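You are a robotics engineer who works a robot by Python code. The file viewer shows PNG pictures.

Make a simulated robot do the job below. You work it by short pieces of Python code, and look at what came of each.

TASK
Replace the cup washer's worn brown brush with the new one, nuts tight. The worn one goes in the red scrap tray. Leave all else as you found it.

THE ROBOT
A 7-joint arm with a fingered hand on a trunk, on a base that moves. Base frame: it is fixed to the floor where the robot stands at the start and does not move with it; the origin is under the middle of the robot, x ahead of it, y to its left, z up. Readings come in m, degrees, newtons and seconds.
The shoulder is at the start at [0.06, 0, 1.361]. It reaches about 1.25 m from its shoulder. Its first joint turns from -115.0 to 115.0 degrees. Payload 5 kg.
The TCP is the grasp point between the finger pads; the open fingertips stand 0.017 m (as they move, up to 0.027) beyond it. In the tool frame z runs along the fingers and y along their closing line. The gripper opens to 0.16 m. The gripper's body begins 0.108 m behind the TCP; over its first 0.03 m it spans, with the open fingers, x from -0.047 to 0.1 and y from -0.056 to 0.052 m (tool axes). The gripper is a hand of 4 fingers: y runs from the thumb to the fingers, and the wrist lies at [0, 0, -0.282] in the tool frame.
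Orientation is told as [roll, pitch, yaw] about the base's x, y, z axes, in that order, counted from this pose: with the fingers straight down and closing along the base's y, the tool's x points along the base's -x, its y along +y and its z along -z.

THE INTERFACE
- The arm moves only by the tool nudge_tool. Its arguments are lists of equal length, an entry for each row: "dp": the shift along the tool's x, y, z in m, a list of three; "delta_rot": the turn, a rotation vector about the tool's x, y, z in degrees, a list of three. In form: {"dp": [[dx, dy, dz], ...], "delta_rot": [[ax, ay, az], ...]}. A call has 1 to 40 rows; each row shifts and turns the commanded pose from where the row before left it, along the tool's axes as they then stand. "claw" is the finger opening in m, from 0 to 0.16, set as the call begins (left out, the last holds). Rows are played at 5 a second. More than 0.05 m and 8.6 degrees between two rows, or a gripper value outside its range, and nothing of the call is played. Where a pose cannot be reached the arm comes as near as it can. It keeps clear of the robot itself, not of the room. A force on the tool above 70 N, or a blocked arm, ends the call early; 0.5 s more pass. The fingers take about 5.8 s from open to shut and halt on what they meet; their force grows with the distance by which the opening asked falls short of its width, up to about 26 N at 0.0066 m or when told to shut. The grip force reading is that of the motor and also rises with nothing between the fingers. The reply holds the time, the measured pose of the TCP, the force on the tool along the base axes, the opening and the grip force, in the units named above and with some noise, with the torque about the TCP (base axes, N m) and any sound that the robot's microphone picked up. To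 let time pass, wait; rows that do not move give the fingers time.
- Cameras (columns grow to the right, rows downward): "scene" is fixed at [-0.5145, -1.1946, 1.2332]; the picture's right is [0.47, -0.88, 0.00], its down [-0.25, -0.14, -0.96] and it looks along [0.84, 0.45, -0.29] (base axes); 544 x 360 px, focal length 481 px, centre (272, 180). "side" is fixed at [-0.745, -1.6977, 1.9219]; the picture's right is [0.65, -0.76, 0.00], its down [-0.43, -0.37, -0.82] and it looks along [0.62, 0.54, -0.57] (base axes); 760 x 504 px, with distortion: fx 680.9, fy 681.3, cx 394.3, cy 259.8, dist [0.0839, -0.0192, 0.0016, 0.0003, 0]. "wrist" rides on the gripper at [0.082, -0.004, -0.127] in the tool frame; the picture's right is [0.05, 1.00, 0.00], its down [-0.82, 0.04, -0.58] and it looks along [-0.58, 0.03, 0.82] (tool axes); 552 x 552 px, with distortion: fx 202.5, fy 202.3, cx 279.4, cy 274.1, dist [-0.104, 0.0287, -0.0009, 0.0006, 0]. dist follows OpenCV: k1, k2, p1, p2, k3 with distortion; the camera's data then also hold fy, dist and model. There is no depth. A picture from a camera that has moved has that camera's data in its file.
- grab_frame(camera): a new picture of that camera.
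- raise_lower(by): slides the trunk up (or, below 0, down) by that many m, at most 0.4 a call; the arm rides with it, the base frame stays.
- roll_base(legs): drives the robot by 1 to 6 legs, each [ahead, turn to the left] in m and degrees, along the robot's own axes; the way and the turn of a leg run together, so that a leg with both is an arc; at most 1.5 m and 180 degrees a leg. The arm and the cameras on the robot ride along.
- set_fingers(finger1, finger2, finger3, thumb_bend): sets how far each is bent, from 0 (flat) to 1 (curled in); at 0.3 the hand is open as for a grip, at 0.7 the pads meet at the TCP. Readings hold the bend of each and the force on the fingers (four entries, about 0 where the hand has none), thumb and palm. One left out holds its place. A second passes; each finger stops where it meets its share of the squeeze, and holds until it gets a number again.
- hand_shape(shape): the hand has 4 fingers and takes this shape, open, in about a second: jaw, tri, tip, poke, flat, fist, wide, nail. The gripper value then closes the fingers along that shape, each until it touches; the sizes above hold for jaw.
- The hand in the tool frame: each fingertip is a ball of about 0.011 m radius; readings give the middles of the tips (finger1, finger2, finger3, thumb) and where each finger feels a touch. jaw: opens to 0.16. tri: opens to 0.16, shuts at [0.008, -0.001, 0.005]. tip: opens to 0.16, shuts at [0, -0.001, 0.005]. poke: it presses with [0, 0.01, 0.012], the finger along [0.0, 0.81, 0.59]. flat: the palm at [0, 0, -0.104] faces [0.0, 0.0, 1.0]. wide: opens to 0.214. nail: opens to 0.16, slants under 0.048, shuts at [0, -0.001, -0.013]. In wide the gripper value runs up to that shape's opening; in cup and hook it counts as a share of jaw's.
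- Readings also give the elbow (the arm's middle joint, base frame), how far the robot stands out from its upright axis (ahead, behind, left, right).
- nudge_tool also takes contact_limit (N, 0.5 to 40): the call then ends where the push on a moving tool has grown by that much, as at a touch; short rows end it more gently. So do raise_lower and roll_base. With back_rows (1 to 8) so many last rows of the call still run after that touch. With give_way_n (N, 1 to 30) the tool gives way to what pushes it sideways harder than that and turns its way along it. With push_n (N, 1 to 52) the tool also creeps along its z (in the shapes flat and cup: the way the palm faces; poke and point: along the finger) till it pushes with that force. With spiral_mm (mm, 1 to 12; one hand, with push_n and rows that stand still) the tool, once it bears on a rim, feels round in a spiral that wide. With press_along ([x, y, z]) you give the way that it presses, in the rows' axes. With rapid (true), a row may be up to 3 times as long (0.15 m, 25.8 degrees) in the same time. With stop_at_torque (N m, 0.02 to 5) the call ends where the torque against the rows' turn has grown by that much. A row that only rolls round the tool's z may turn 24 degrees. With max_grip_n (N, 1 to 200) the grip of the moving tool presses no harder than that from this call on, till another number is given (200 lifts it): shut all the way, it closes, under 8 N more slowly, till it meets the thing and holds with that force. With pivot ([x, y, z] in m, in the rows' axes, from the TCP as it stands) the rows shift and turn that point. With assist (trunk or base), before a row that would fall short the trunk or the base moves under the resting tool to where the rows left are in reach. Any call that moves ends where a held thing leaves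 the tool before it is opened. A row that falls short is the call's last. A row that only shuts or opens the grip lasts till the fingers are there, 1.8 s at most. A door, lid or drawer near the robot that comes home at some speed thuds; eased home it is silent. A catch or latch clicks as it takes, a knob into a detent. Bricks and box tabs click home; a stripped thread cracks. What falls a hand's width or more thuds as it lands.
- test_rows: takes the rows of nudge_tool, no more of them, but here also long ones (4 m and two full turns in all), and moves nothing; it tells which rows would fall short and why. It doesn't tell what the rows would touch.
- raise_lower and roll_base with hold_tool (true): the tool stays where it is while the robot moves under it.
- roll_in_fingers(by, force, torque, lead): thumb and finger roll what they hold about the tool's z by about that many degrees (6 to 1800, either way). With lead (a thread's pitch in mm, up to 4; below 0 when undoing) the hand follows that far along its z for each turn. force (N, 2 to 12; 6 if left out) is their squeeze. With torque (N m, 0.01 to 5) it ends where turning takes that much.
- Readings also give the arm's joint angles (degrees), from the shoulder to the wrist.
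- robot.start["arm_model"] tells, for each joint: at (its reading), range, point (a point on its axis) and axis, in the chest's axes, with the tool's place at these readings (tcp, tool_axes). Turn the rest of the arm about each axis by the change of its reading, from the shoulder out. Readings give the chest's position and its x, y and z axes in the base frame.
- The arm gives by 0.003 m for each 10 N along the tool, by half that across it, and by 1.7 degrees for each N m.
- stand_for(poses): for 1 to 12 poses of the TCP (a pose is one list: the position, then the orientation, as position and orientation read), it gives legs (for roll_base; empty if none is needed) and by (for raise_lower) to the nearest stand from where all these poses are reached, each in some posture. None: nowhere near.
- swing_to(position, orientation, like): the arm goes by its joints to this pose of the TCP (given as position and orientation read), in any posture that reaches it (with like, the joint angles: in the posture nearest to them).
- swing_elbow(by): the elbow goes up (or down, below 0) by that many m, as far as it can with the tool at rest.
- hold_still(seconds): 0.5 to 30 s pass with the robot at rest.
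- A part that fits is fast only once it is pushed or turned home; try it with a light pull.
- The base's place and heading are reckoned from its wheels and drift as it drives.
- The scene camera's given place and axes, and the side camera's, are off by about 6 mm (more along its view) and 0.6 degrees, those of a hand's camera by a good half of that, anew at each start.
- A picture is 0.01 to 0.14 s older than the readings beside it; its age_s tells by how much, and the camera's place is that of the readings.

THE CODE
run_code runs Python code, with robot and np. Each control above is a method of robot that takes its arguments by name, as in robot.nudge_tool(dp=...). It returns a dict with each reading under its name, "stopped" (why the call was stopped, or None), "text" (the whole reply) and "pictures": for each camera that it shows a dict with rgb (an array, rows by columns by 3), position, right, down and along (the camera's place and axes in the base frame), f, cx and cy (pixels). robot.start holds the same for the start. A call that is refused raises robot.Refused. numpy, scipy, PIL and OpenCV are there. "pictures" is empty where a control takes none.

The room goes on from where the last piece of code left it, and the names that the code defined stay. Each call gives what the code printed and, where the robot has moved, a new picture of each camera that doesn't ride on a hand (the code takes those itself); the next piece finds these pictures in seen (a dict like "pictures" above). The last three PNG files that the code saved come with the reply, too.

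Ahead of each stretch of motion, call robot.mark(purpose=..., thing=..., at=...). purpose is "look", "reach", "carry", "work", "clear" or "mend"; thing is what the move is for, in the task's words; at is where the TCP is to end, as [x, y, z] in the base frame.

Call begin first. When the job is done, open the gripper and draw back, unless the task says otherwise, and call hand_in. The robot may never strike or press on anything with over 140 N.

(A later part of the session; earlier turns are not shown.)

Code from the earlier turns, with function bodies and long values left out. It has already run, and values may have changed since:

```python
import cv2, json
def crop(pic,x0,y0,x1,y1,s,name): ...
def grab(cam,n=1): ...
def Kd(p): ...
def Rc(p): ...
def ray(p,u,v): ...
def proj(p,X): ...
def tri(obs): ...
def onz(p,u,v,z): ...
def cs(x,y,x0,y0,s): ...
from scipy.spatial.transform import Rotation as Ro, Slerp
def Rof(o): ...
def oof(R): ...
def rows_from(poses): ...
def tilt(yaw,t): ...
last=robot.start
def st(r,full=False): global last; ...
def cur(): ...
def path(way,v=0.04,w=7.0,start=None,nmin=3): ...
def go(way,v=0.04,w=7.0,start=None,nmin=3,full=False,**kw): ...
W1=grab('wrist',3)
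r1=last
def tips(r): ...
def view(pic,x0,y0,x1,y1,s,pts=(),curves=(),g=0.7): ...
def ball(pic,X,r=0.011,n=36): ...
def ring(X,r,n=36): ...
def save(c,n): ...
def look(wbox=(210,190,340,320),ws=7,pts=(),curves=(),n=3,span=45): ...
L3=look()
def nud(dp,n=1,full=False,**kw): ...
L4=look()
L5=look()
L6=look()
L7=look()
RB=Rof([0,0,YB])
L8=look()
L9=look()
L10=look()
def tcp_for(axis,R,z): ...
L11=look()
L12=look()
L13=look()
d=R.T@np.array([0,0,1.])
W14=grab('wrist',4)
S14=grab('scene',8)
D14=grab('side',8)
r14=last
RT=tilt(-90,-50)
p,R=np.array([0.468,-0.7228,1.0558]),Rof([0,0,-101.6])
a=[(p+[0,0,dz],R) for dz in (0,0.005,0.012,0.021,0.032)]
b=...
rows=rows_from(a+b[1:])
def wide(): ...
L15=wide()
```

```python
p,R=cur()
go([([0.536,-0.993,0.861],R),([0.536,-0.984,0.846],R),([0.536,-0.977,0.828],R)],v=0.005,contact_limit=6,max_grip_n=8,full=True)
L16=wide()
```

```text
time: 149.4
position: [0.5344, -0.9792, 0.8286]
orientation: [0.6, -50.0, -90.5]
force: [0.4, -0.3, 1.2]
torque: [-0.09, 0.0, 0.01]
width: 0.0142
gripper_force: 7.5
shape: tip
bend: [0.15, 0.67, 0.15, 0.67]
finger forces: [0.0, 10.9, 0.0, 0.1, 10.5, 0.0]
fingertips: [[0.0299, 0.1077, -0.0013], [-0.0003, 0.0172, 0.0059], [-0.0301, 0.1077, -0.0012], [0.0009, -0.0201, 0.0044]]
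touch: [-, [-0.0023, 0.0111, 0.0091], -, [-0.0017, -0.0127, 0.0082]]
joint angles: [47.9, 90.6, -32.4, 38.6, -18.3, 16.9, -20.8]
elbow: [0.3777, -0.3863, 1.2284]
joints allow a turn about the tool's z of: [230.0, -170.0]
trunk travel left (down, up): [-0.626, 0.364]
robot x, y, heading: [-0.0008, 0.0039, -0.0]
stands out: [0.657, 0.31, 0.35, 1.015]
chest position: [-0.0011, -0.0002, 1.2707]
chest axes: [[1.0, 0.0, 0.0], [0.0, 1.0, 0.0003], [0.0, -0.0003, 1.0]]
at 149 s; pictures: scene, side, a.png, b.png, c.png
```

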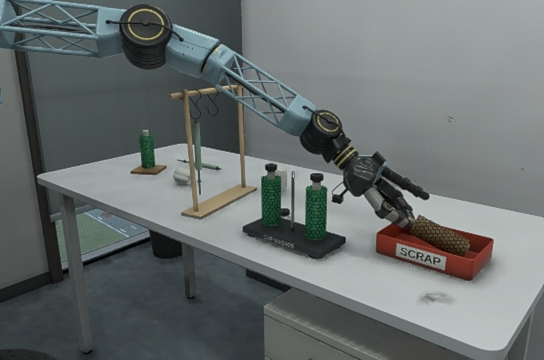

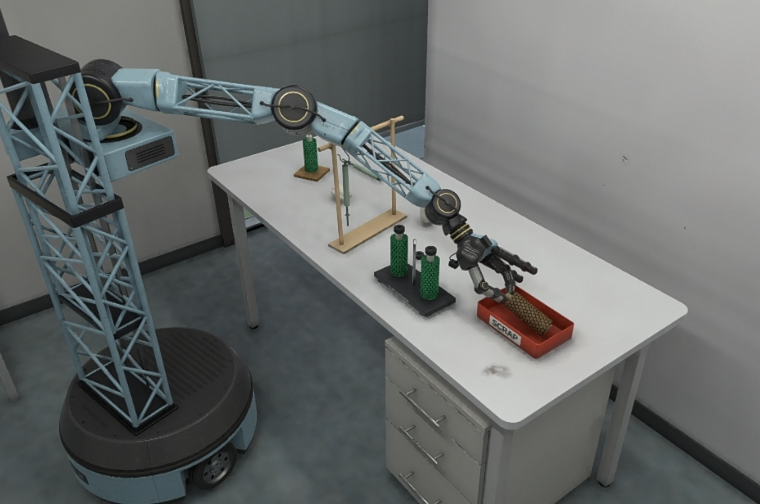

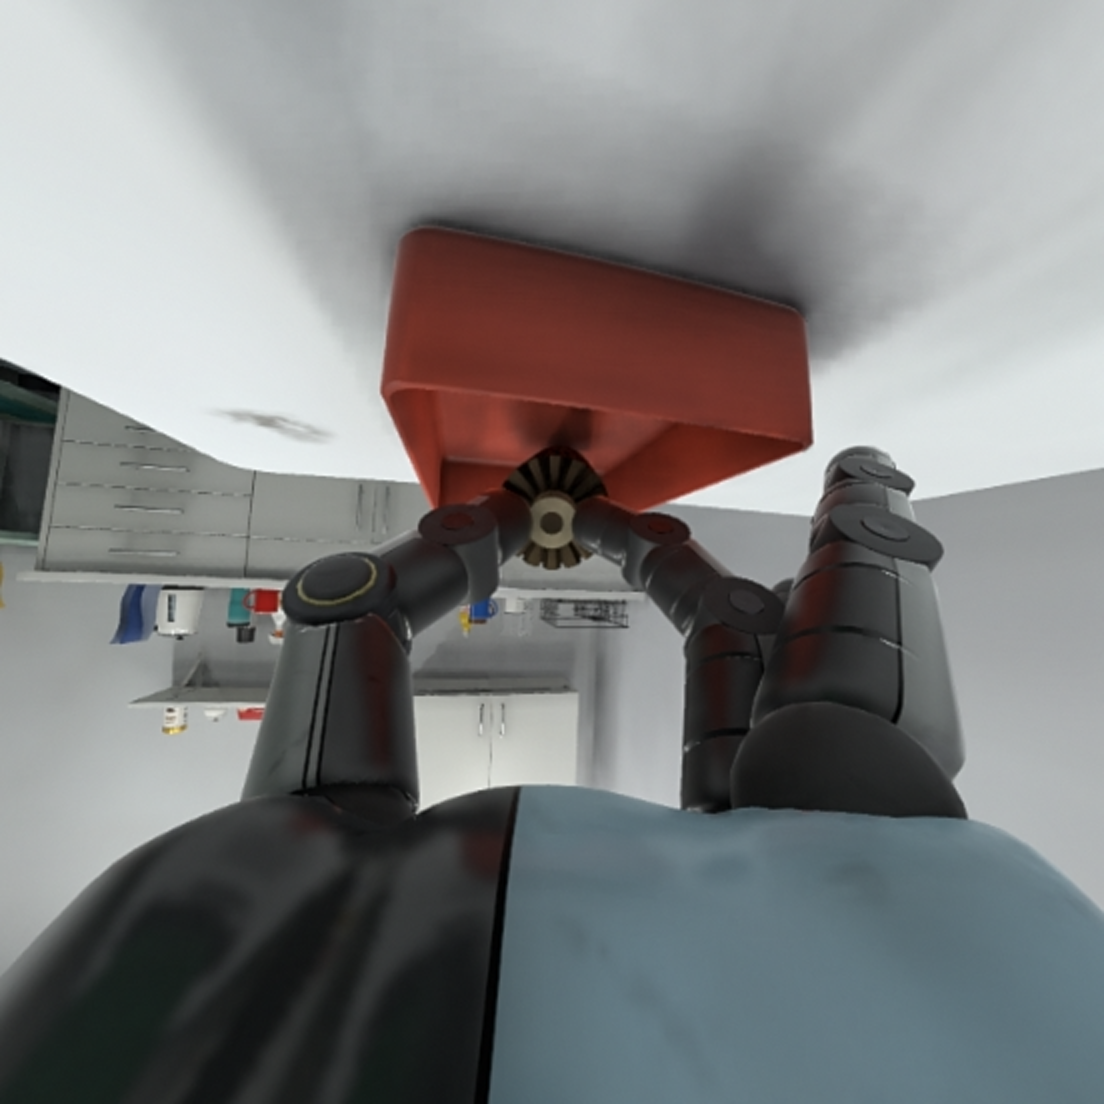

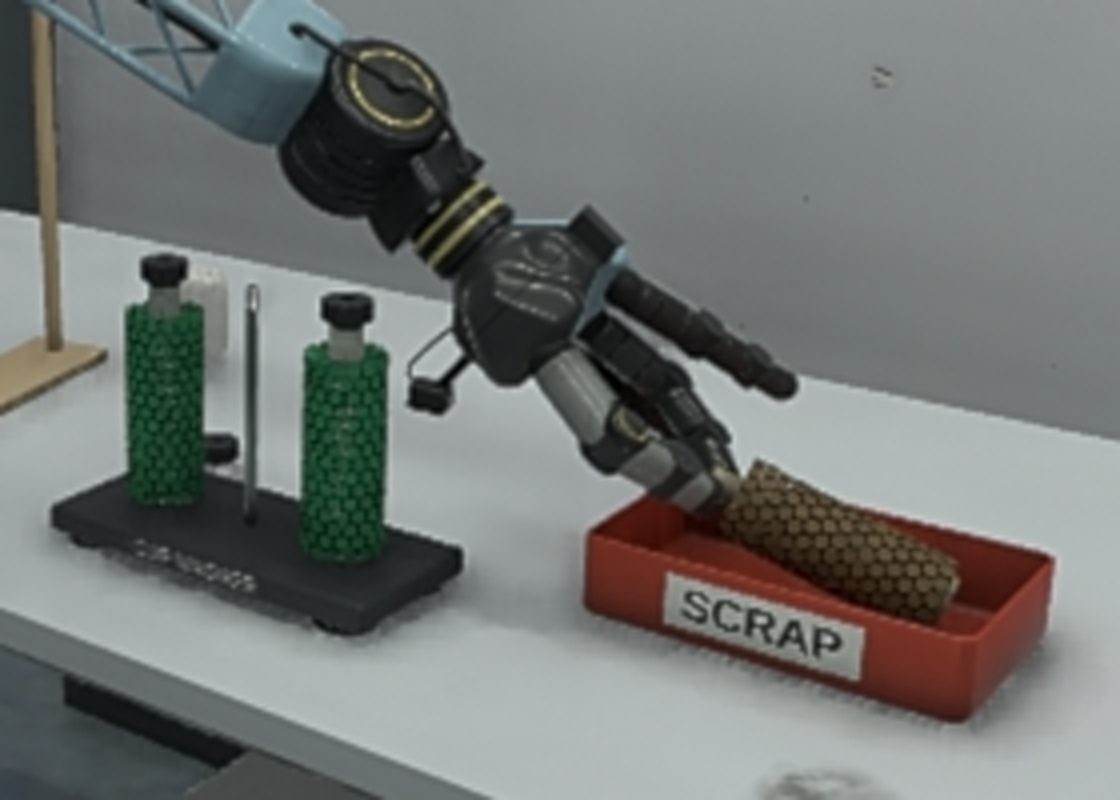

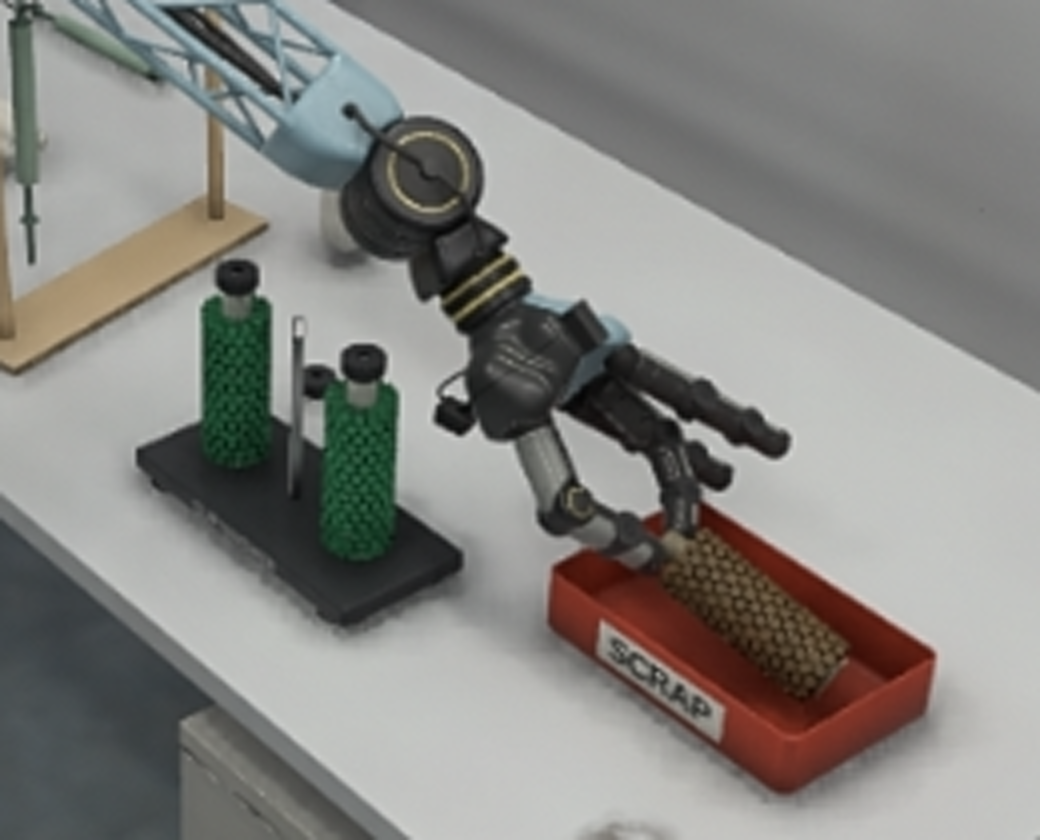

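```python
robot.mark(purpose='clear',thing="the worn brown brush",at=[0.534,-0.96,0.96])
st(robot.nudge_tool(dp=[[0,0,0]],delta_rot=[[0,0,0]],claw=0.042),True)
Sx=grab('scene',2);Dx=grab('side',2);save(view(Dx,340,160,600,370,4,g=1),'c.png')
b=path([([0.534,-0.96,0.96],tilt(-91,-44)),([0.52,-0.79,1.14],tilt(-97,-16)),([0.55,-0.58,1.20],RB),([0.62,-0.35,1.20],RB),([0.725,-0.11,1.15],RB),([0.768,0.002,1.04],RB),([0.773,0.012,0.97],RB)],v=0.043,w=7)
rows=rows_from(b);print(len(rows['dp']),np.linalg.norm(rows['dp'],axis=1).max());t=robot.test_rows(**rows)['text'];print(t)
if t.startswith('every') and len(rows['dp'])<=40 and last['gripper_force']<1:
    robot.mark(purpose='reach',thing="the new brush",at=[0.773,0.012,0.905])
    st(robot.nudge_tool(**rows),True)
    L17=look(wbox=(210,160,340,290))
```

```text
time: 151.3
position: [0.5342, -0.9792, 0.8284]
orientation: [0.5, -49.8, -90.4]
force: [-0.4, -0.7, 0.0]
mean force: [0.08, 0.1, 0.1]
torque: [0.0, 0.03, -0.01]
width: 0.0403
gripper_force: 0.2
shape: tip
bend: [0.03, 0.6, 0.04, 0.6]
finger forces: [0.0, 0.0, 0.0, 0.1, 0.1, 0.0]
fingertips: [[0.0295, 0.1232, -0.0123], [0.0005, 0.0312, 0.0055], [-0.0299, 0.1217, -0.0114], [-0.0011, -0.0344, 0.0056]]
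joint angles: [48.0, 90.5, -32.2, 38.6, -18.3, 16.9, -21.0]
elbow: [0.3777, -0.3863, 1.2284]
joints allow a turn about the tool's z of: [230.0, -170.0]
trunk travel left (down, up): [-0.626, 0.364]
robot x, y, heading: [-0.0008, 0.0039, -0.0]
stands out: [0.672, 0.31, 0.35, 1.008]
chest position: [-0.001, -0.0002, 1.2707]
chest axes: [[1.0, 0.0, -0.0001], [0.0, 1.0, 0.0003], [0.0001, -0.0003, 1.0]]
35 0.04634994535789323
every row is in reach
fingertips at the last pose, as now bent (base frame): [[0.898, 0.019, 0.979], [0.803, 0.008, 0.961], [0.886, -0.039, 0.978], [0.74, 0.02, 0.962]]
time: 158.8
position: [0.7723, 0.0152, 0.967]
orientation: [-0.1, -0.1, -101.3]
force: [0.2, -0.4, 0.4]
torque: [-0.02, 0.0, 0.0]
width: 0.0406
gripper_force: 0.2
shape: tip
bend: [0.01, 0.6, 0.02, 0.6]
finger forces: [0.0, 0.0, 0.0, 0.1, 0.0, 0.0]
fingertips: [[0.0304, 0.1248, -0.0146], [0.0005, 0.0312, 0.0055], [-0.0298, 0.1233, -0.0128], [-0.0011, -0.0344, 0.0056]]
joint angles: [1.7, 46.7, 4.1, 94.8, -4.9, 38.8, 16.3]
elbow: [0.4532, -0.0078, 1.5815]
joints allow a turn about the tool's z of: [200.0, -230.0]
trunk travel left (down, up): [-0.626, 0.364]
robot x, y, heading: [-0.0008, 0.0039, -0.0]
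stands out: [0.918, 0.31, 0.35, 0.35]
chest position: [-0.001, 0.0003, 1.2704]
chest axes: [[1.0, 0.0001, -0.0001], [-0.0001, 1.0, -0.0001], [0.0001, 0.0001, 1.0]]
at 159 s; pictures: scene, side, c.png, a.png, b.png
```

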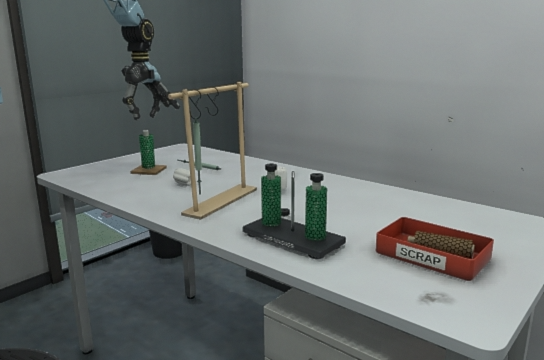

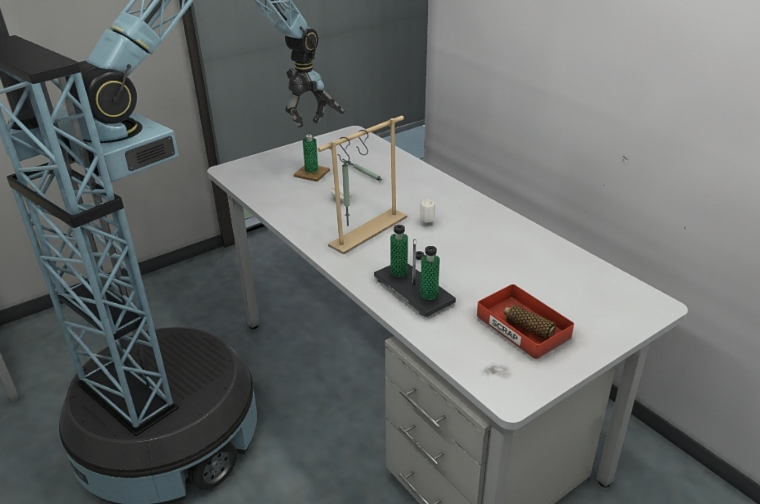

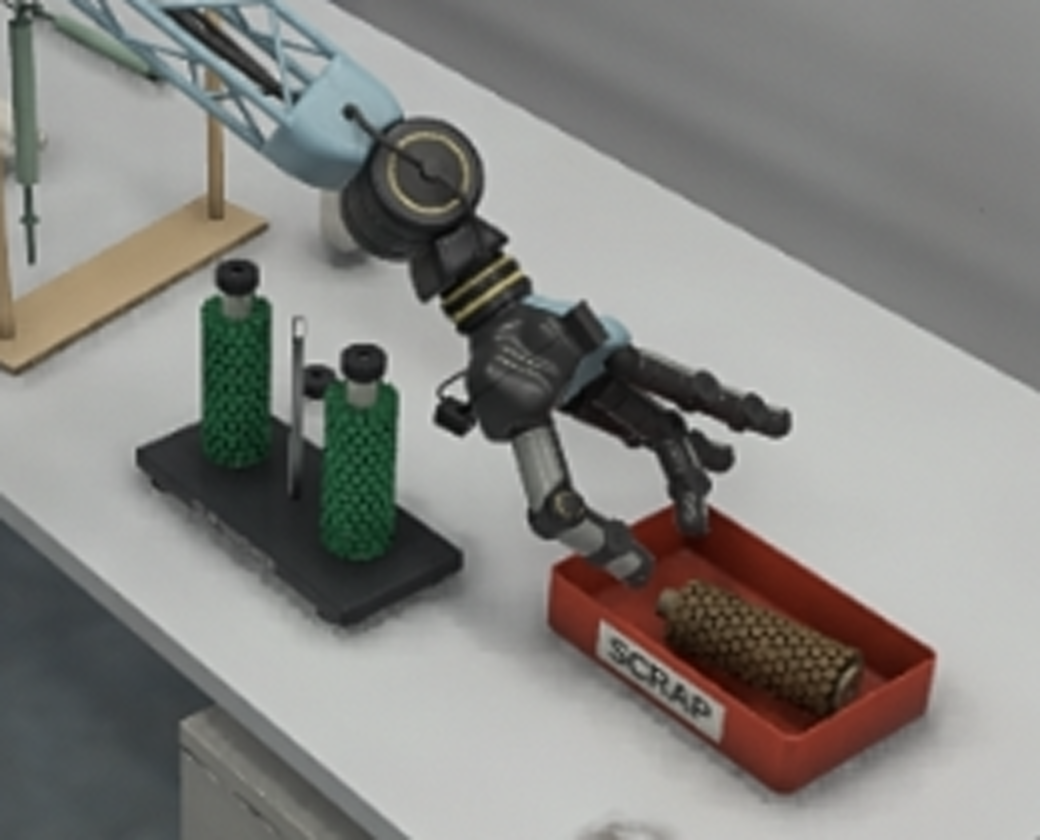

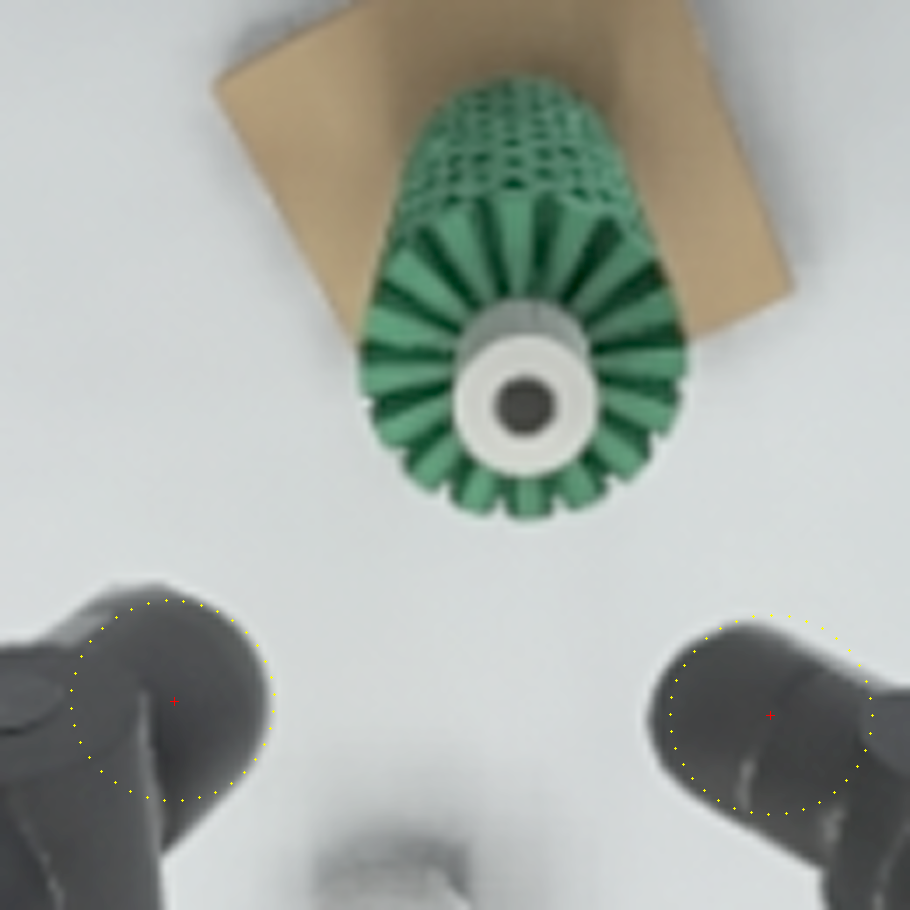

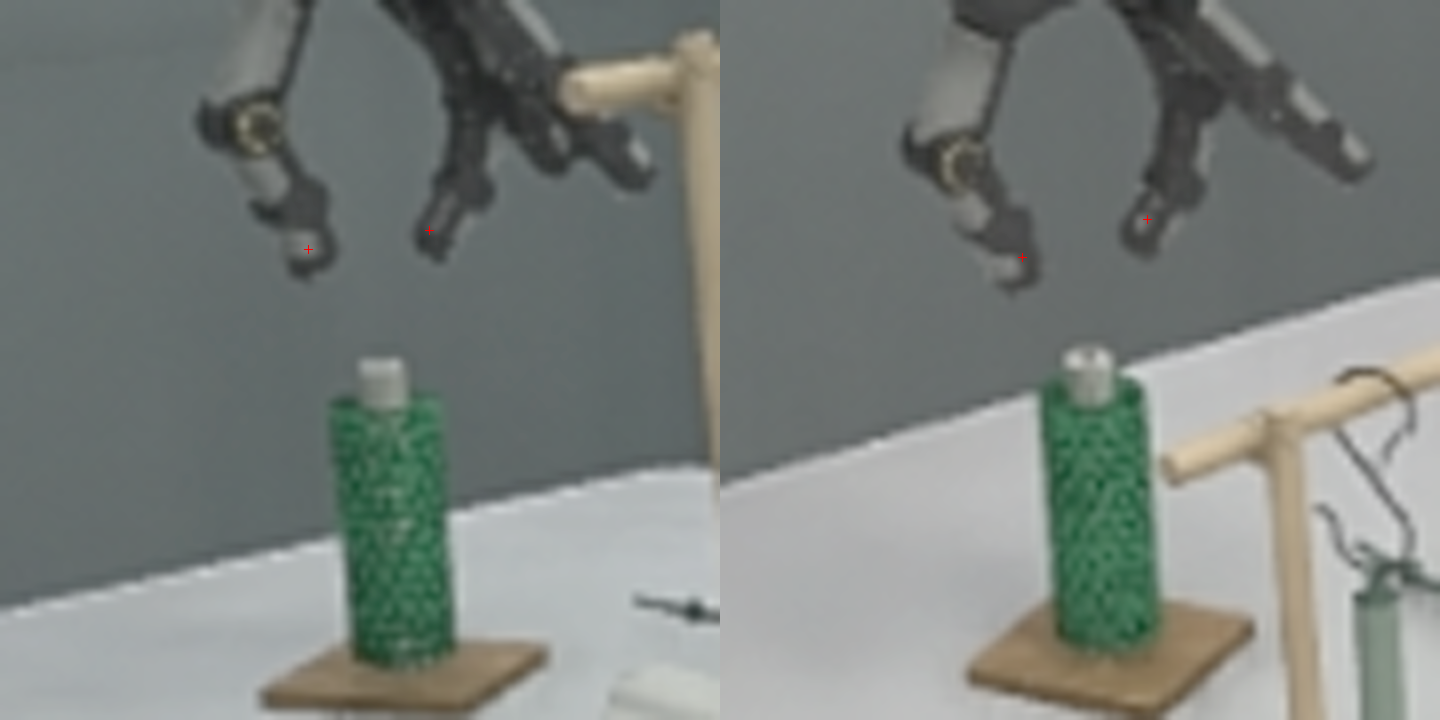

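```python
pairs=[(W1,r1),(W14,r14)]+[(L[0],L[3]) for L in (L3,L4,L5,L6,L7,L8,L9,L10,L11,L12,L13,L15,L16,L17)]
cp=np.array([Rof(r['orientation']).T@(W['position']-r['position']) for W,r in pairs]);print(cp.mean(0),cp.std(0),cp[-1])
cr=Ro.from_matrix(np.array([Rof(r['orientation']).T@Rc(W).T for W,r in pairs])).mean().as_matrix()
CT={k:W1[k] for k in('f','fy','cx','cy','dist')};CT.update(position=cp.mean(0),right=cr[:,0],down=cr[:,1],along=cr[:,2])
def tcp_from(W):
    R=Rc(W).T@cr.T; return W['position']-R@cp.mean(0),oof(R)
for n,L in (('L4',L4),('L5',L5),('L6',L6),('L7',L7),('L9',L9),('L10',L10),('L11',L11),('L12',L12),('L13',L13),('L14',(W14,0,0,r14)),('L17',L17)): print(n,tcp_from(L[0]),L[3]['position'],L[3]['orientation'])
def tp(u,v,z,y0=190): return onz(CT,*cs(u,v,210,y0,7),z)
print('old',tp(459,391,0.0305),tp(539,392,.0305)-tp(379,390,.0305),tp(456,510,0.002),tp(550,512,0.002)-tp(363,508,0.002),tp(462,512,0.002),tp(463,653,0.002,170),tp(481,112,1.0558-0.772,170))
for z in (0.058,0.062,0.066,0.07): print(z,tp(525,405,z,160),tp(599,405,z,160)-tp(452,405,z,160))
W,S,D,r=L17
def bpx(C,r,x,y,span=45):
    u=proj(C,r['position'])[0].astype(int);h,w=C['rgb'].shape[:2]
    return cs(x,y,int(np.clip(u[0]-span,0,w-2*span)),int(np.clip(u[1]-span*0.6,0,h-2*span)),8)
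print(tri([(W,*cs(525,405,210,160,7)),(S,*bpx(S,r,381,364))]),tri([(W,*cs(525,405,210,160,7)),(D,*bpx(D,r,1087-720,357))]))
```

```text
[ 0.0821 -0.0045 -0.127 ] [0.0011 0.0008 0.0009] [ 0.0807 -0.0039 -0.1272]
L4 (array([ 0.4675, -0.723 ,  0.9295]), array([ 0.0873, -0.0563, 78.588 ])) [0.4676, -0.7237, 0.93] [0.2, 0.0, 78.6]
L5 (array([ 0.4687, -0.7239,  0.9311]), array([   0.2966,   -0.128 , -101.2622])) [0.4679, -0.7243, 0.933] [0.2, -0.1, -101.3]
L6 (array([ 0.4673, -0.7212,  0.9324]), array([ 0.7555,  0.0042, 29.5356])) [0.4669, -0.7228, 0.9332] [0.8, 0.0, 29.5]
L7 (array([ 0.4674, -0.7231,  0.9387]), array([ 0.9542,  0.0265, 29.9199])) [0.4689, -0.7221, 0.938] [0.9, 0.2, 29.9]
L9 (array([ 0.6112, -0.6282,  0.768 ]), array([  -0.127 ,    0.0401, -101.1745])) [0.6119, -0.6295, 0.7681] [-0.2, 0.0, -101.1]
L10 (array([ 0.6112, -0.6282,  0.7676]), array([  -0.0876,    0.041 , -101.1689])) [0.6119, -0.6295, 0.7677] [-0.2, 0.0, -101.1]
L11 (array([ 0.4687, -0.7233,  0.9458]), array([   0.1306,    0.0157, -101.5561])) [0.4689, -0.7231, 0.9458] [0.1, 0.1, -101.5]
L12 (array([ 0.4684, -0.7236,  0.9169]), array([   0.1522,    0.0007, -101.532 ])) [0.4695, -0.7224, 0.9173] [0.2, 0.0, -101.6]
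L13 (array([ 0.4677, -0.7232,  0.9161]), array([  -0.2578,    0.0301, -101.5368])) [0.469, -0.7223, 0.9171] [-0.2, 0.1, -101.7]
L14 (array([ 0.4681, -0.7229,  1.0559]), array([  -0.1497,    0.1069, -101.5875])) [0.4677, -0.7228, 1.0558] [-0.1, 0.0, -101.6]
L17 (array([0.7726, 0.0138, 0.9672]), array([  -0.0973,   -0.0659, -101.3595])) [0.7723, 0.0152, 0.967] [-0.1, -0.1, -101.3]
old [ 0.0012 -0.0041  0.0305] [0.0007 0.0198 0.    ] [ 0.0016 -0.0039  0.002 ] [0.0005 0.02   0.    ] [ 0.0014 -0.0033  0.002 ] [ 0.0013 -0.0031  0.002 ] [ 0.0007 -0.0026  0.2838]
0.058 [0.017  0.0036 0.058 ] [0.001  0.0197 0.    ]
0.062 [0.0156 0.0038 0.062 ] [0.0011 0.0201 0.    ]
0.066 [0.0142 0.004  0.066 ] [0.0011 0.0206 0.    ]
0.07 [0.0128 0.0042 0.07  ] [ 0.0011  0.021  -0.    ]
(array([0.7805, 0.0258, 0.9021]), [0.0018, 0.0018]) (array([0.7782, 0.027 , 0.8994]), [0.0012, 0.0012])
at 159 s; pictures: none, as the robot has not moved
```

```python
p,R=np.array([0.7725,0.0143,0.967]),Rof([-0.1,-0.08,-101.33])
RN=Rof([0,0,-101.4])
G2=p+R@np.array([0.014,0.0073,0.061]);print(G2)
robot.mark(purpose='reach',thing="the new brush",at=G2.tolist())
go([(G2+[0,0,0.014],RN)],v=0.013,start=(p,R),claw=0.032)
L18=look();print(tcp_from(L18[0]))
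def blob(W,box,thr,dark=True):
    x0,y0,x1,y1=box;s=8
    g=cv2.resize(W['rgb'][y0:y1,x0:x1,0].astype(np.float32),None,fx=s,fy=s,interpolation=cv2.INTER_CUBIC)
    m=((g<thr) if dark else (g>thr)).astype(np.uint8)
    cn,_=cv2.findContours(m,cv2.RETR_LIST,cv2.CHAIN_APPROX_NONE)
    return [(c[:,0,:]+.5)/s-.5+[x0,y0] for c in cn if len(c)>80]
def circ(c,z):
    Q=np.array([onz(CT,u,v,z)[:2] for u,v in c[::4]]);A=np.c_[2*Q,np.ones(len(Q))];s=np.linalg.lstsq(A,(Q**2).sum(1),rcond=None)[0];r=np.sqrt(s[2]+s[0]**2+s[1]**2)
    return (s[:2]*1000).round(2),round(2000*r,2),round(1000*np.std(np.linalg.norm(Q-s[:2],axis=1)),2)
for c in blob(L17[0],(268,200,302,235),140): print('17',circ(c,0.063))
for c in blob(L18[0],(255,235,297,275),140): print('18',circ(c,0.016))
```

```text
[0.7823 0.0265 0.906 ]
{'time': 160.7, 'position': [0.7838, 0.026, 0.9211], 'orientation': [0.0, -0.1, -101.3], 'force': [1.1, 0.1, 0.7], 'torque': [-0.01, -0.02, 0.0], 'width': 0.0324, 'gripper_force': 0.1, 'stopped': None} {"joints allow a turn about the tool's z of": [200.0, -230.0]}
(array([0.7837, 0.0262, 0.9203]), array([  -0.0102,   -0.1008, -101.3383]))
17 (array([15.1 ,  3.88]), np.float64(9.04), np.float64(0.06))
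17 (array([15.07,  3.89]), np.float64(19.75), np.float64(0.11))
17 (array([16.59,  3.59]), np.float64(36.68), np.float64(1.57))
18 (array([ 3.24, -4.02]), np.float64(9.31), np.float64(0.09))
18 (array([ 4.9 , -2.82]), np.float64(30.31), np.float64(3.81))
at 161 s; pictures: scene, side, a.png, b.png
```

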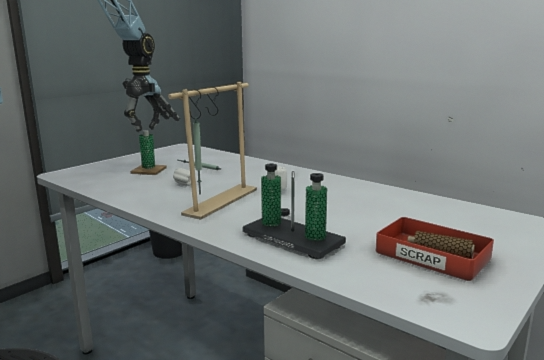

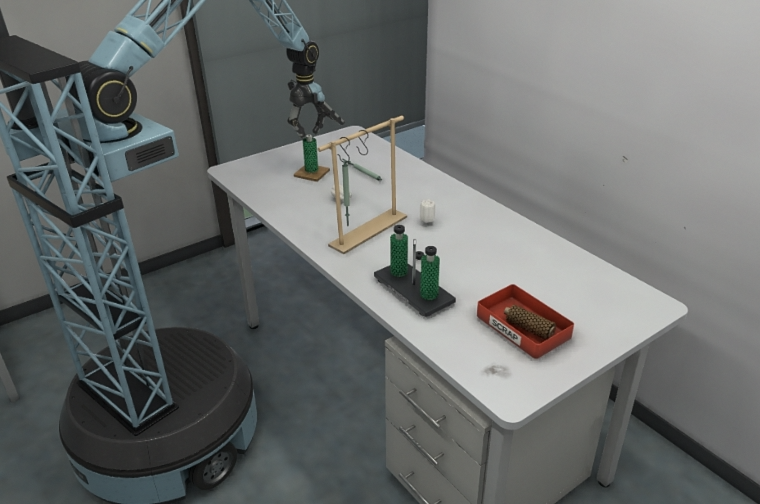

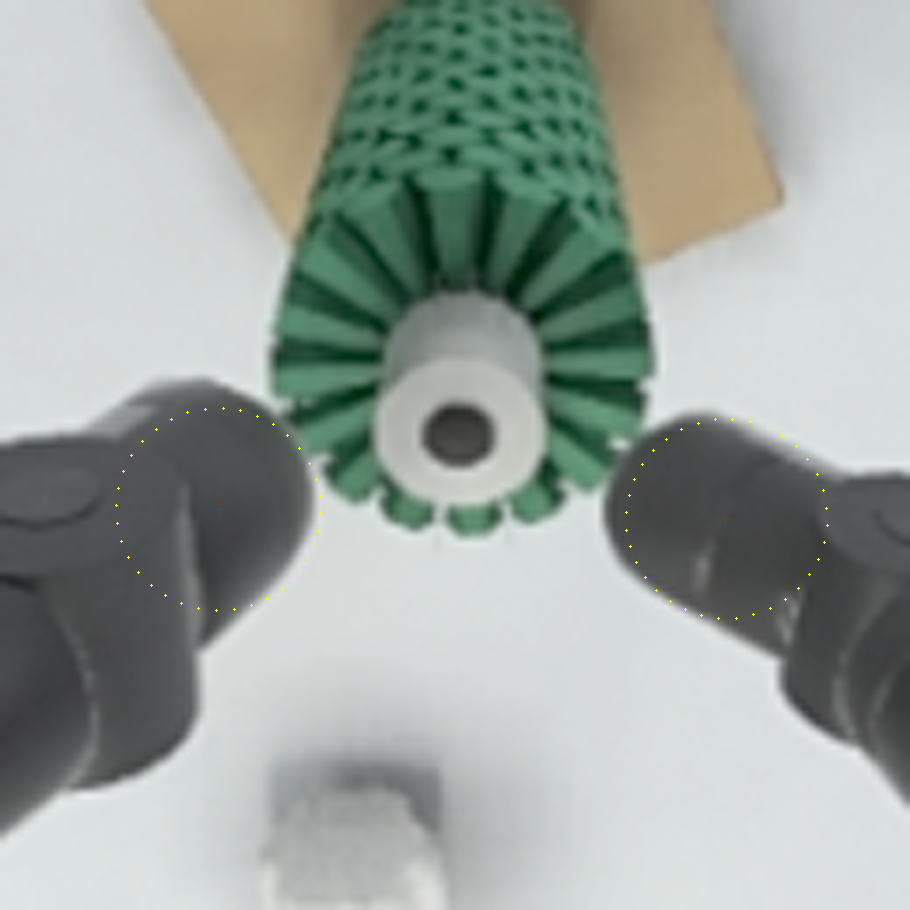

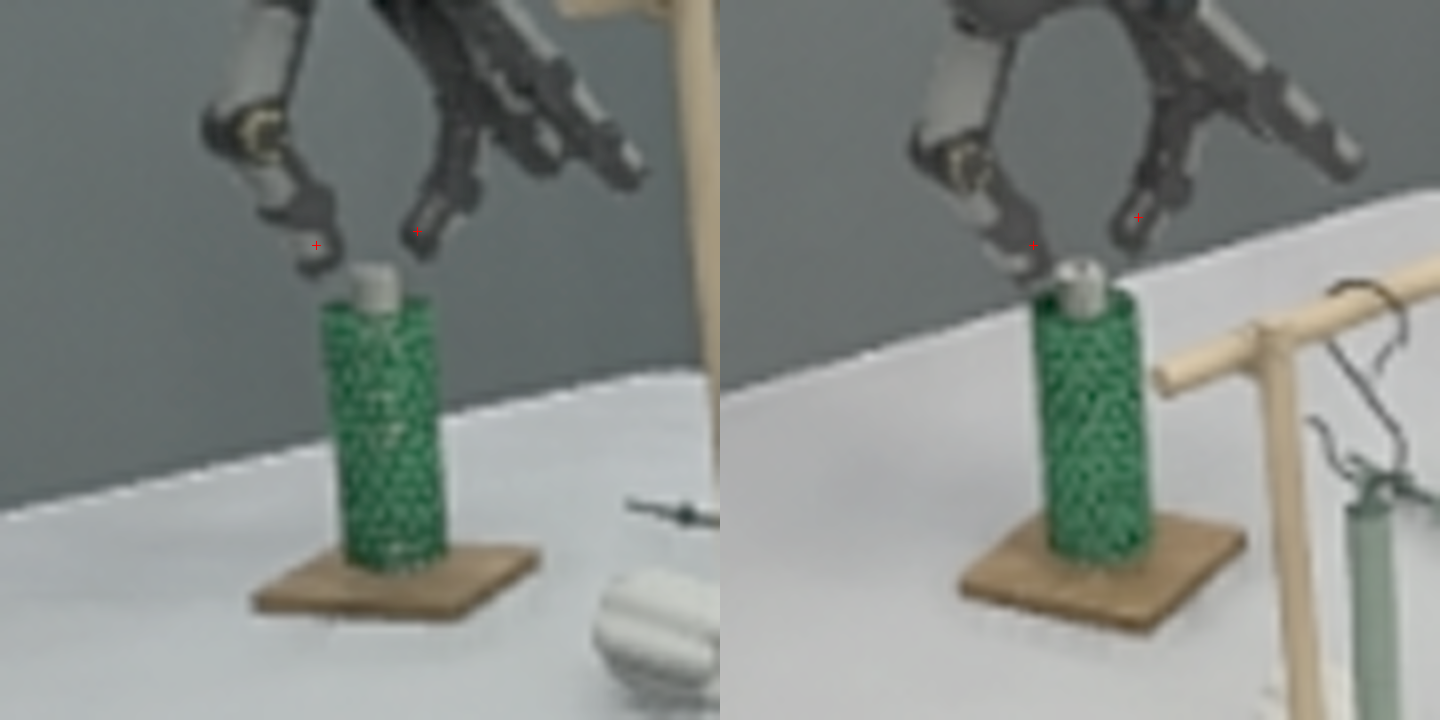

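```python
st(robot.nudge_tool(dp=[[0.0001,-0.0001,0.004]]*4,delta_rot=[[0,0,0]]*4,contact_limit=2.5),True)
L19=look()
for c in blob(L19[0],(255,245,297,285),110): print('19',circ(c,0.003))
```

```text
time: 161.8
position: [0.7824, 0.0265, 0.904]
orientation: [0.0, -0.1, -101.3]
force: [0.1, 0.4, 2.3]
torque: [0.0, -0.05, -0.01]
width: 0.0325
gripper_force: 0.0
shape: tip
bend: [0.03, 0.63, 0.02, 0.62]
finger forces: [0.1, 2.7, 0.0, 0.0, 0.1, 0.0]
fingertips: [[0.0301, 0.1218, -0.0116], [0.0004, 0.0257, 0.0058], [-0.0303, 0.125, -0.0151], [-0.0002, -0.0297, 0.0041]]
touch: [-, [0.0002, 0.0238, 0.0177], -, -]
joint angles: [0.3, 52.7, 3.5, 92.2, -5.0, 35.2, 17.2]
elbow: [0.4826, -0.0002, 1.5404]
joints allow a turn about the tool's z of: [200.0, -230.0]
trunk travel left (down, up): [-0.626, 0.364]
robot x, y, heading: [-0.0008, 0.0039, -0.0]
stands out: [0.926, 0.31, 0.35, 0.35]
chest position: [-0.0009, 0.0002, 1.2704]
chest axes: [[1.0, 0.0, -0.0002], [0.0, 1.0, 0.0], [0.0002, 0.0, 1.0]]
19 (array([-9.64, -1.27]), np.float64(4.87), np.float64(0.83))
19 (array([ 0.87, -3.47]), np.float64(8.68), np.float64(0.06))
19 (array([ 3.34, -3.39]), np.float64(28.55), np.float64(3.14))
at 162 s; pictures: scene, side, a.png, b.png
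```

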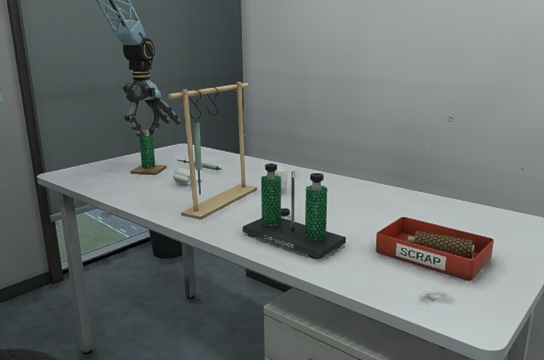

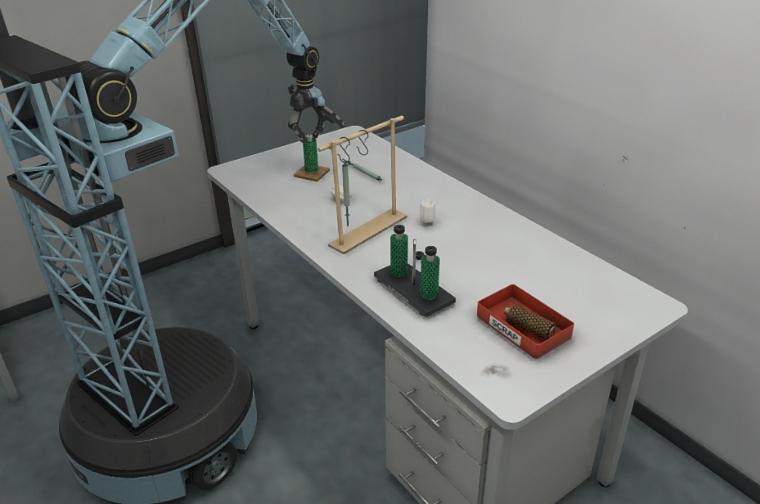

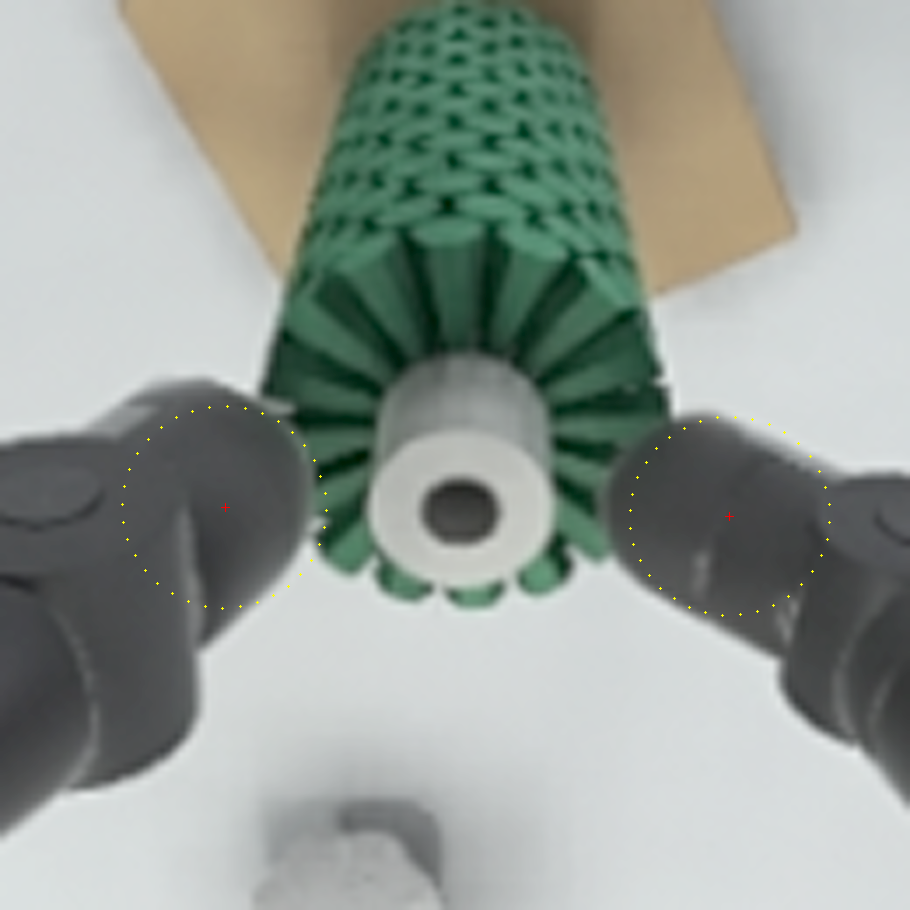

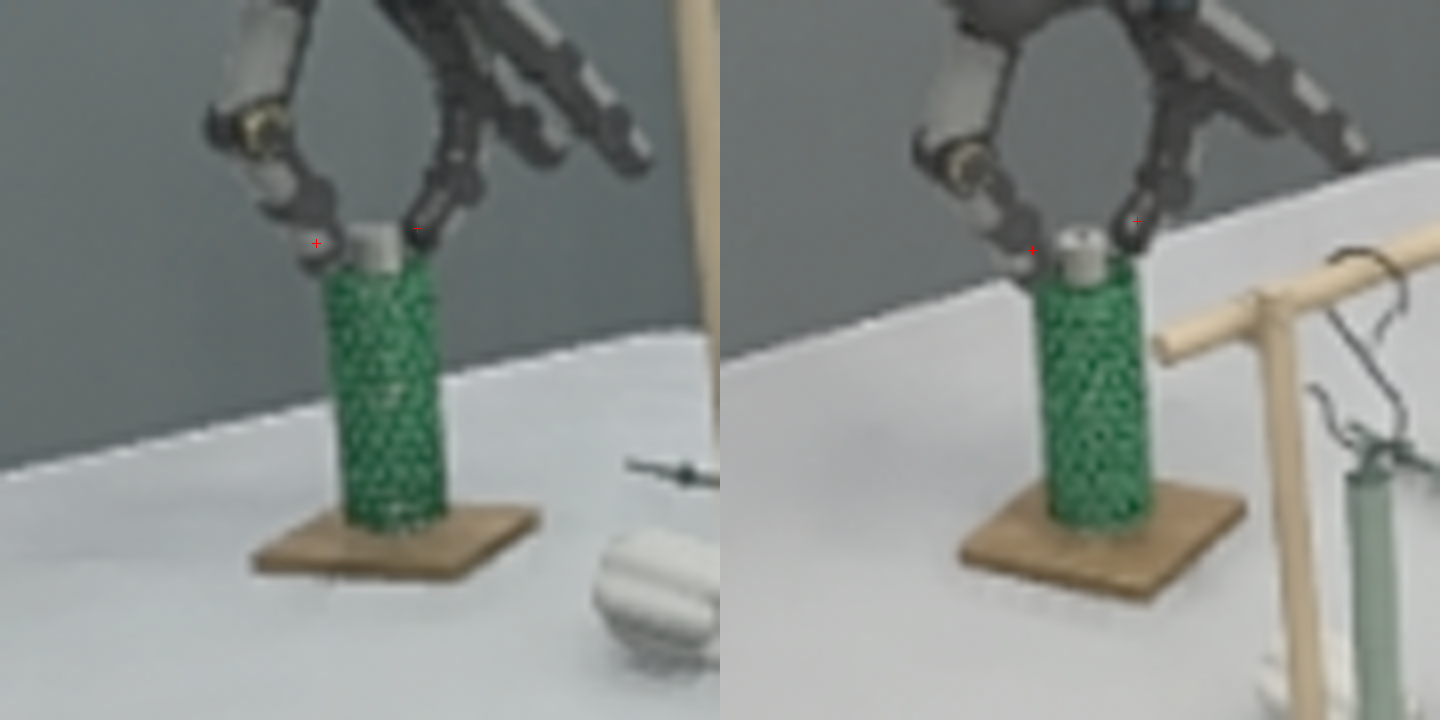

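```python
st(robot.nudge_tool(dp=[[0,0,-0.0013]]+[[0,0,0]]*3,delta_rot=[[0,0,0]]*4,claw=0.0,max_grip_n=14),True)
L20=look(wbox=(210,170,340,300))
for c in blob(L20[0],(255,245,297,285),110): print('20',circ(c,0.003))
```

```text
time: 163.2
position: [0.7816, 0.0257, 0.9054]
orientation: [-0.1, -0.1, -101.3]
force: [-0.3, 0.0, 0.8]
mean force: [0.32, -0.22, 1.05]
torque: [0.03, 0.04, -0.05]
width: 0.0161
gripper_force: 8.7
shape: tip
bend: [0.06, 0.67, 0.08, 0.66]
finger forces: [0.1, 5.8, 0.0, 0.0, 7.4, 0.1]
fingertips: [[0.0297, 0.1187, -0.0099], [0.0002, 0.0183, 0.0059], [-0.0306, 0.117, -0.0085], [-0.0001, -0.0201, 0.0046]]
touch: [-, [-0.0003, 0.0102, 0.0062], -, [0.0012, -0.0127, 0.0071]]
joint angles: [0.4, 52.6, 3.5, 92.3, -5.0, 35.3, 17.1]
elbow: [0.4813, -0.0014, 1.5398]
joints allow a turn about the tool's z of: [200.0, -230.0]
trunk travel left (down, up): [-0.626, 0.364]
robot x, y, heading: [-0.0008, 0.0039, -0.0]
stands out: [0.921, 0.31, 0.35, 0.35]
chest position: [-0.001, 0.0003, 1.2703]
chest axes: [[1.0, 0.0, -0.0001], [0.0, 1.0, -0.0001], [0.0001, 0.0001, 1.0]]
20 (array([-8.76, -1.75]), np.float64(4.96), np.float64(0.74))
20 (array([ 1.94, -3.91]), np.float64(8.91), np.float64(0.07))
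20 (array([4.  , 6.77]), np.float64(20.69), np.float64(3.64))
20 (array([  2.9 , -11.75]), np.float64(22.7), np.float64(3.89))
at 163 s; pictures: scene, side, a.png, b.png
```

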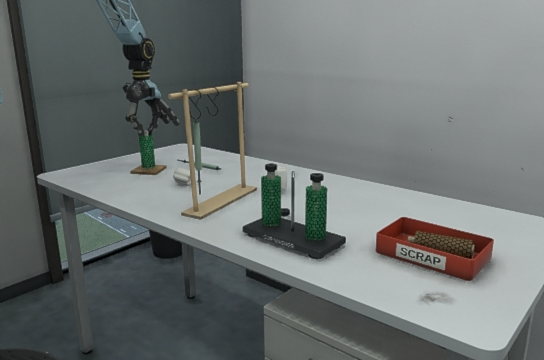

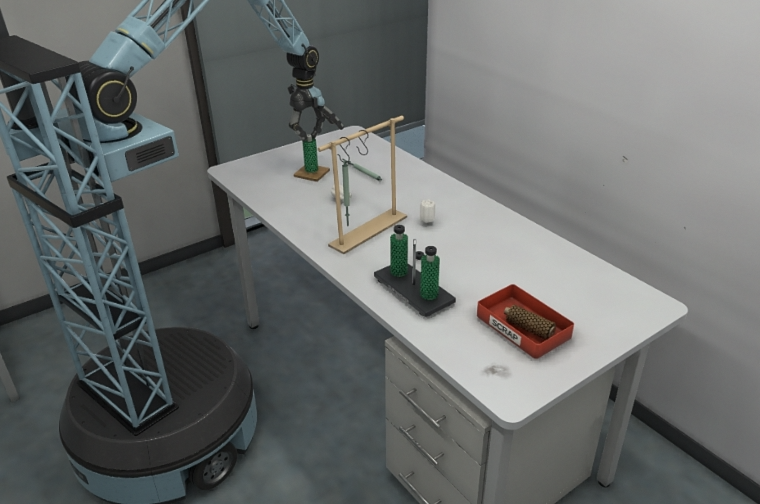

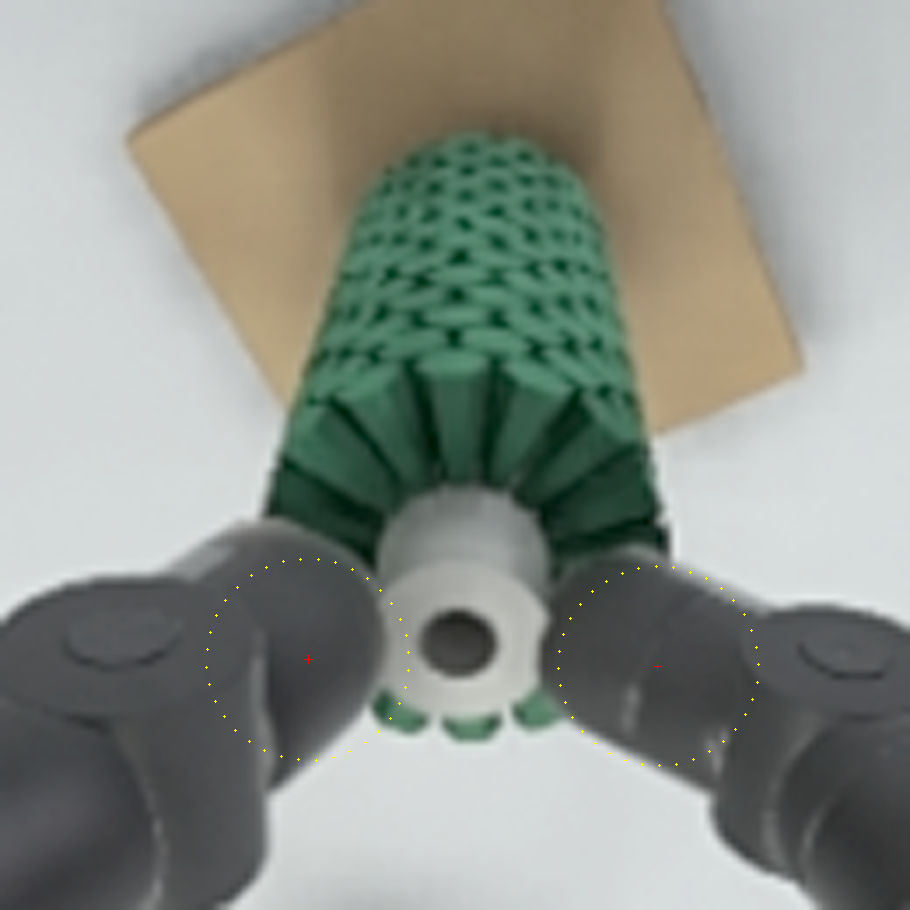

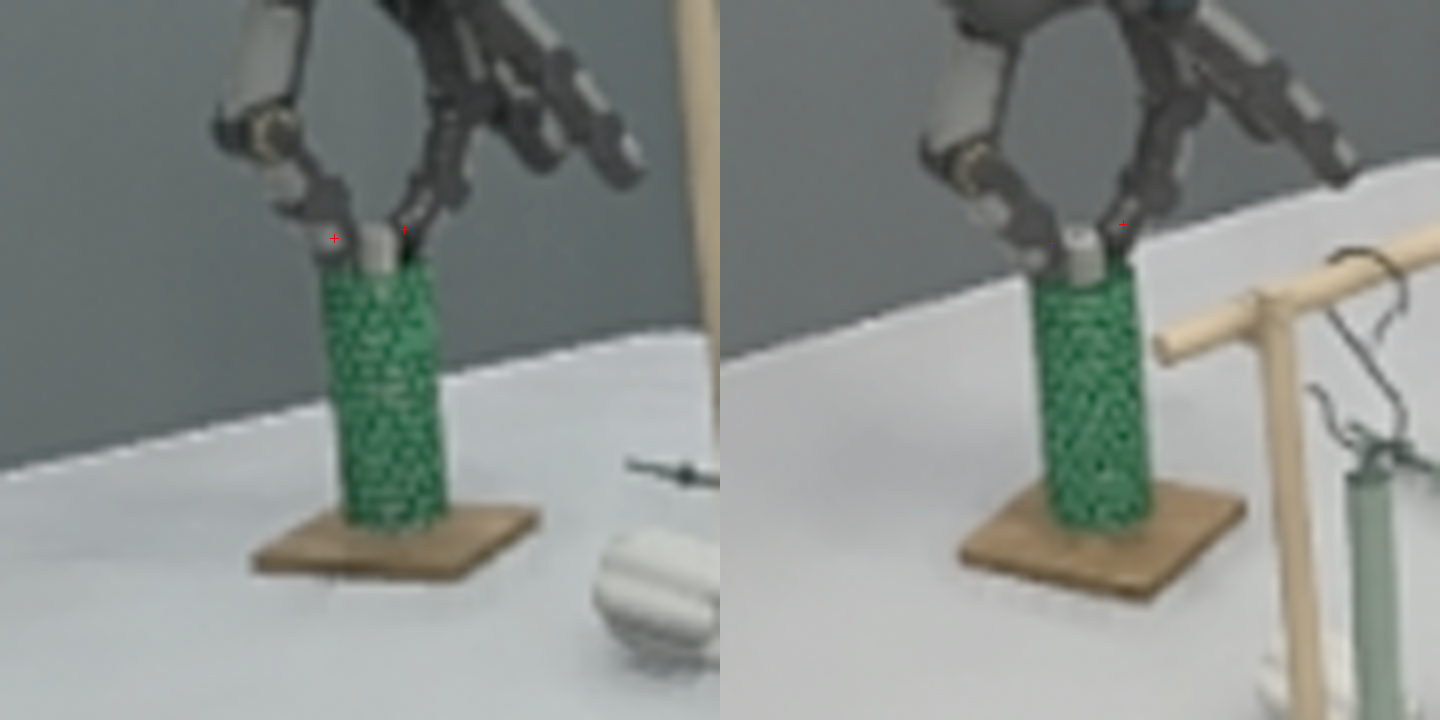

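```python
robot.mark(purpose='carry',thing="the new brush",at=[0.468,-0.723,1.08])
d=Rof([-0.05,-0.1,-101.3]).T@np.array([0,0,1.])
ss=[0,0.002,0.004]+[0.005]*12
st(robot.nudge_tool(dp=[(d*s).tolist() for s in ss],delta_rot=[[0,0,0]]*len(ss),contact_limit=8),True)
L21=look(wbox=(210,170,340,300))
for c in blob(L21[0],(255,245,297,285),110): print('21',circ(c,0.003))
```

```text
time: 166.6
position: [0.7838, 0.0263, 0.9718]
orientation: [0.0, -0.1, -101.3]
force: [-0.3, -0.6, -0.7]
torque: [0.01, -0.02, -0.01]
width: 0.0149
gripper_force: 14.2
shape: tip
bend: [0.27, 0.67, 0.27, 0.66]
finger forces: [0.0, 12.1, 0.0, 0.0, 12.6, 0.0]
fingertips: [[0.0301, 0.0947, 0.0046], [0.0002, 0.0168, 0.0063], [-0.0301, 0.0949, 0.0035], [-0.0001, -0.0201, 0.0046]]
touch: [-, [-0.0015, 0.0101, 0.0057], -, [0.0009, -0.0111, 0.005]]
joint angles: [0.5, 47.1, 3.8, 93.1, -4.5, 40.0, 16.8]
elbow: [0.4537, -0.002, 1.5777]
joints allow a turn about the tool's z of: [200.0, -230.0]
trunk travel left (down, up): [-0.626, 0.364]
robot x, y, heading: [-0.0008, 0.0039, -0.0]
stands out: [0.896, 0.31, 0.35, 0.35]
chest position: [-0.0007, 0.0006, 1.2703]
chest axes: [[1.0, 0.0, 0.0], [0.0, 1.0, -0.0001], [0.0, 0.0001, 1.0]]
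21 (array([-21.32, -10.34]), np.float64(6.51), np.float64(1.16))
21 (array([-8.86, -2.36]), np.float64(5.13), np.float64(0.82))
21 (array([ 1.94, -3.82]), np.float64(8.9), np.float64(0.06))
21 (array([3.92, 6.08]), np.float64(21.46), np.float64(3.7))
21 (array([  2.56, -12.01]), np.float64(23.27), np.float64(3.98))
at 167 s; pictures: scene, side, a.png, b.png
```

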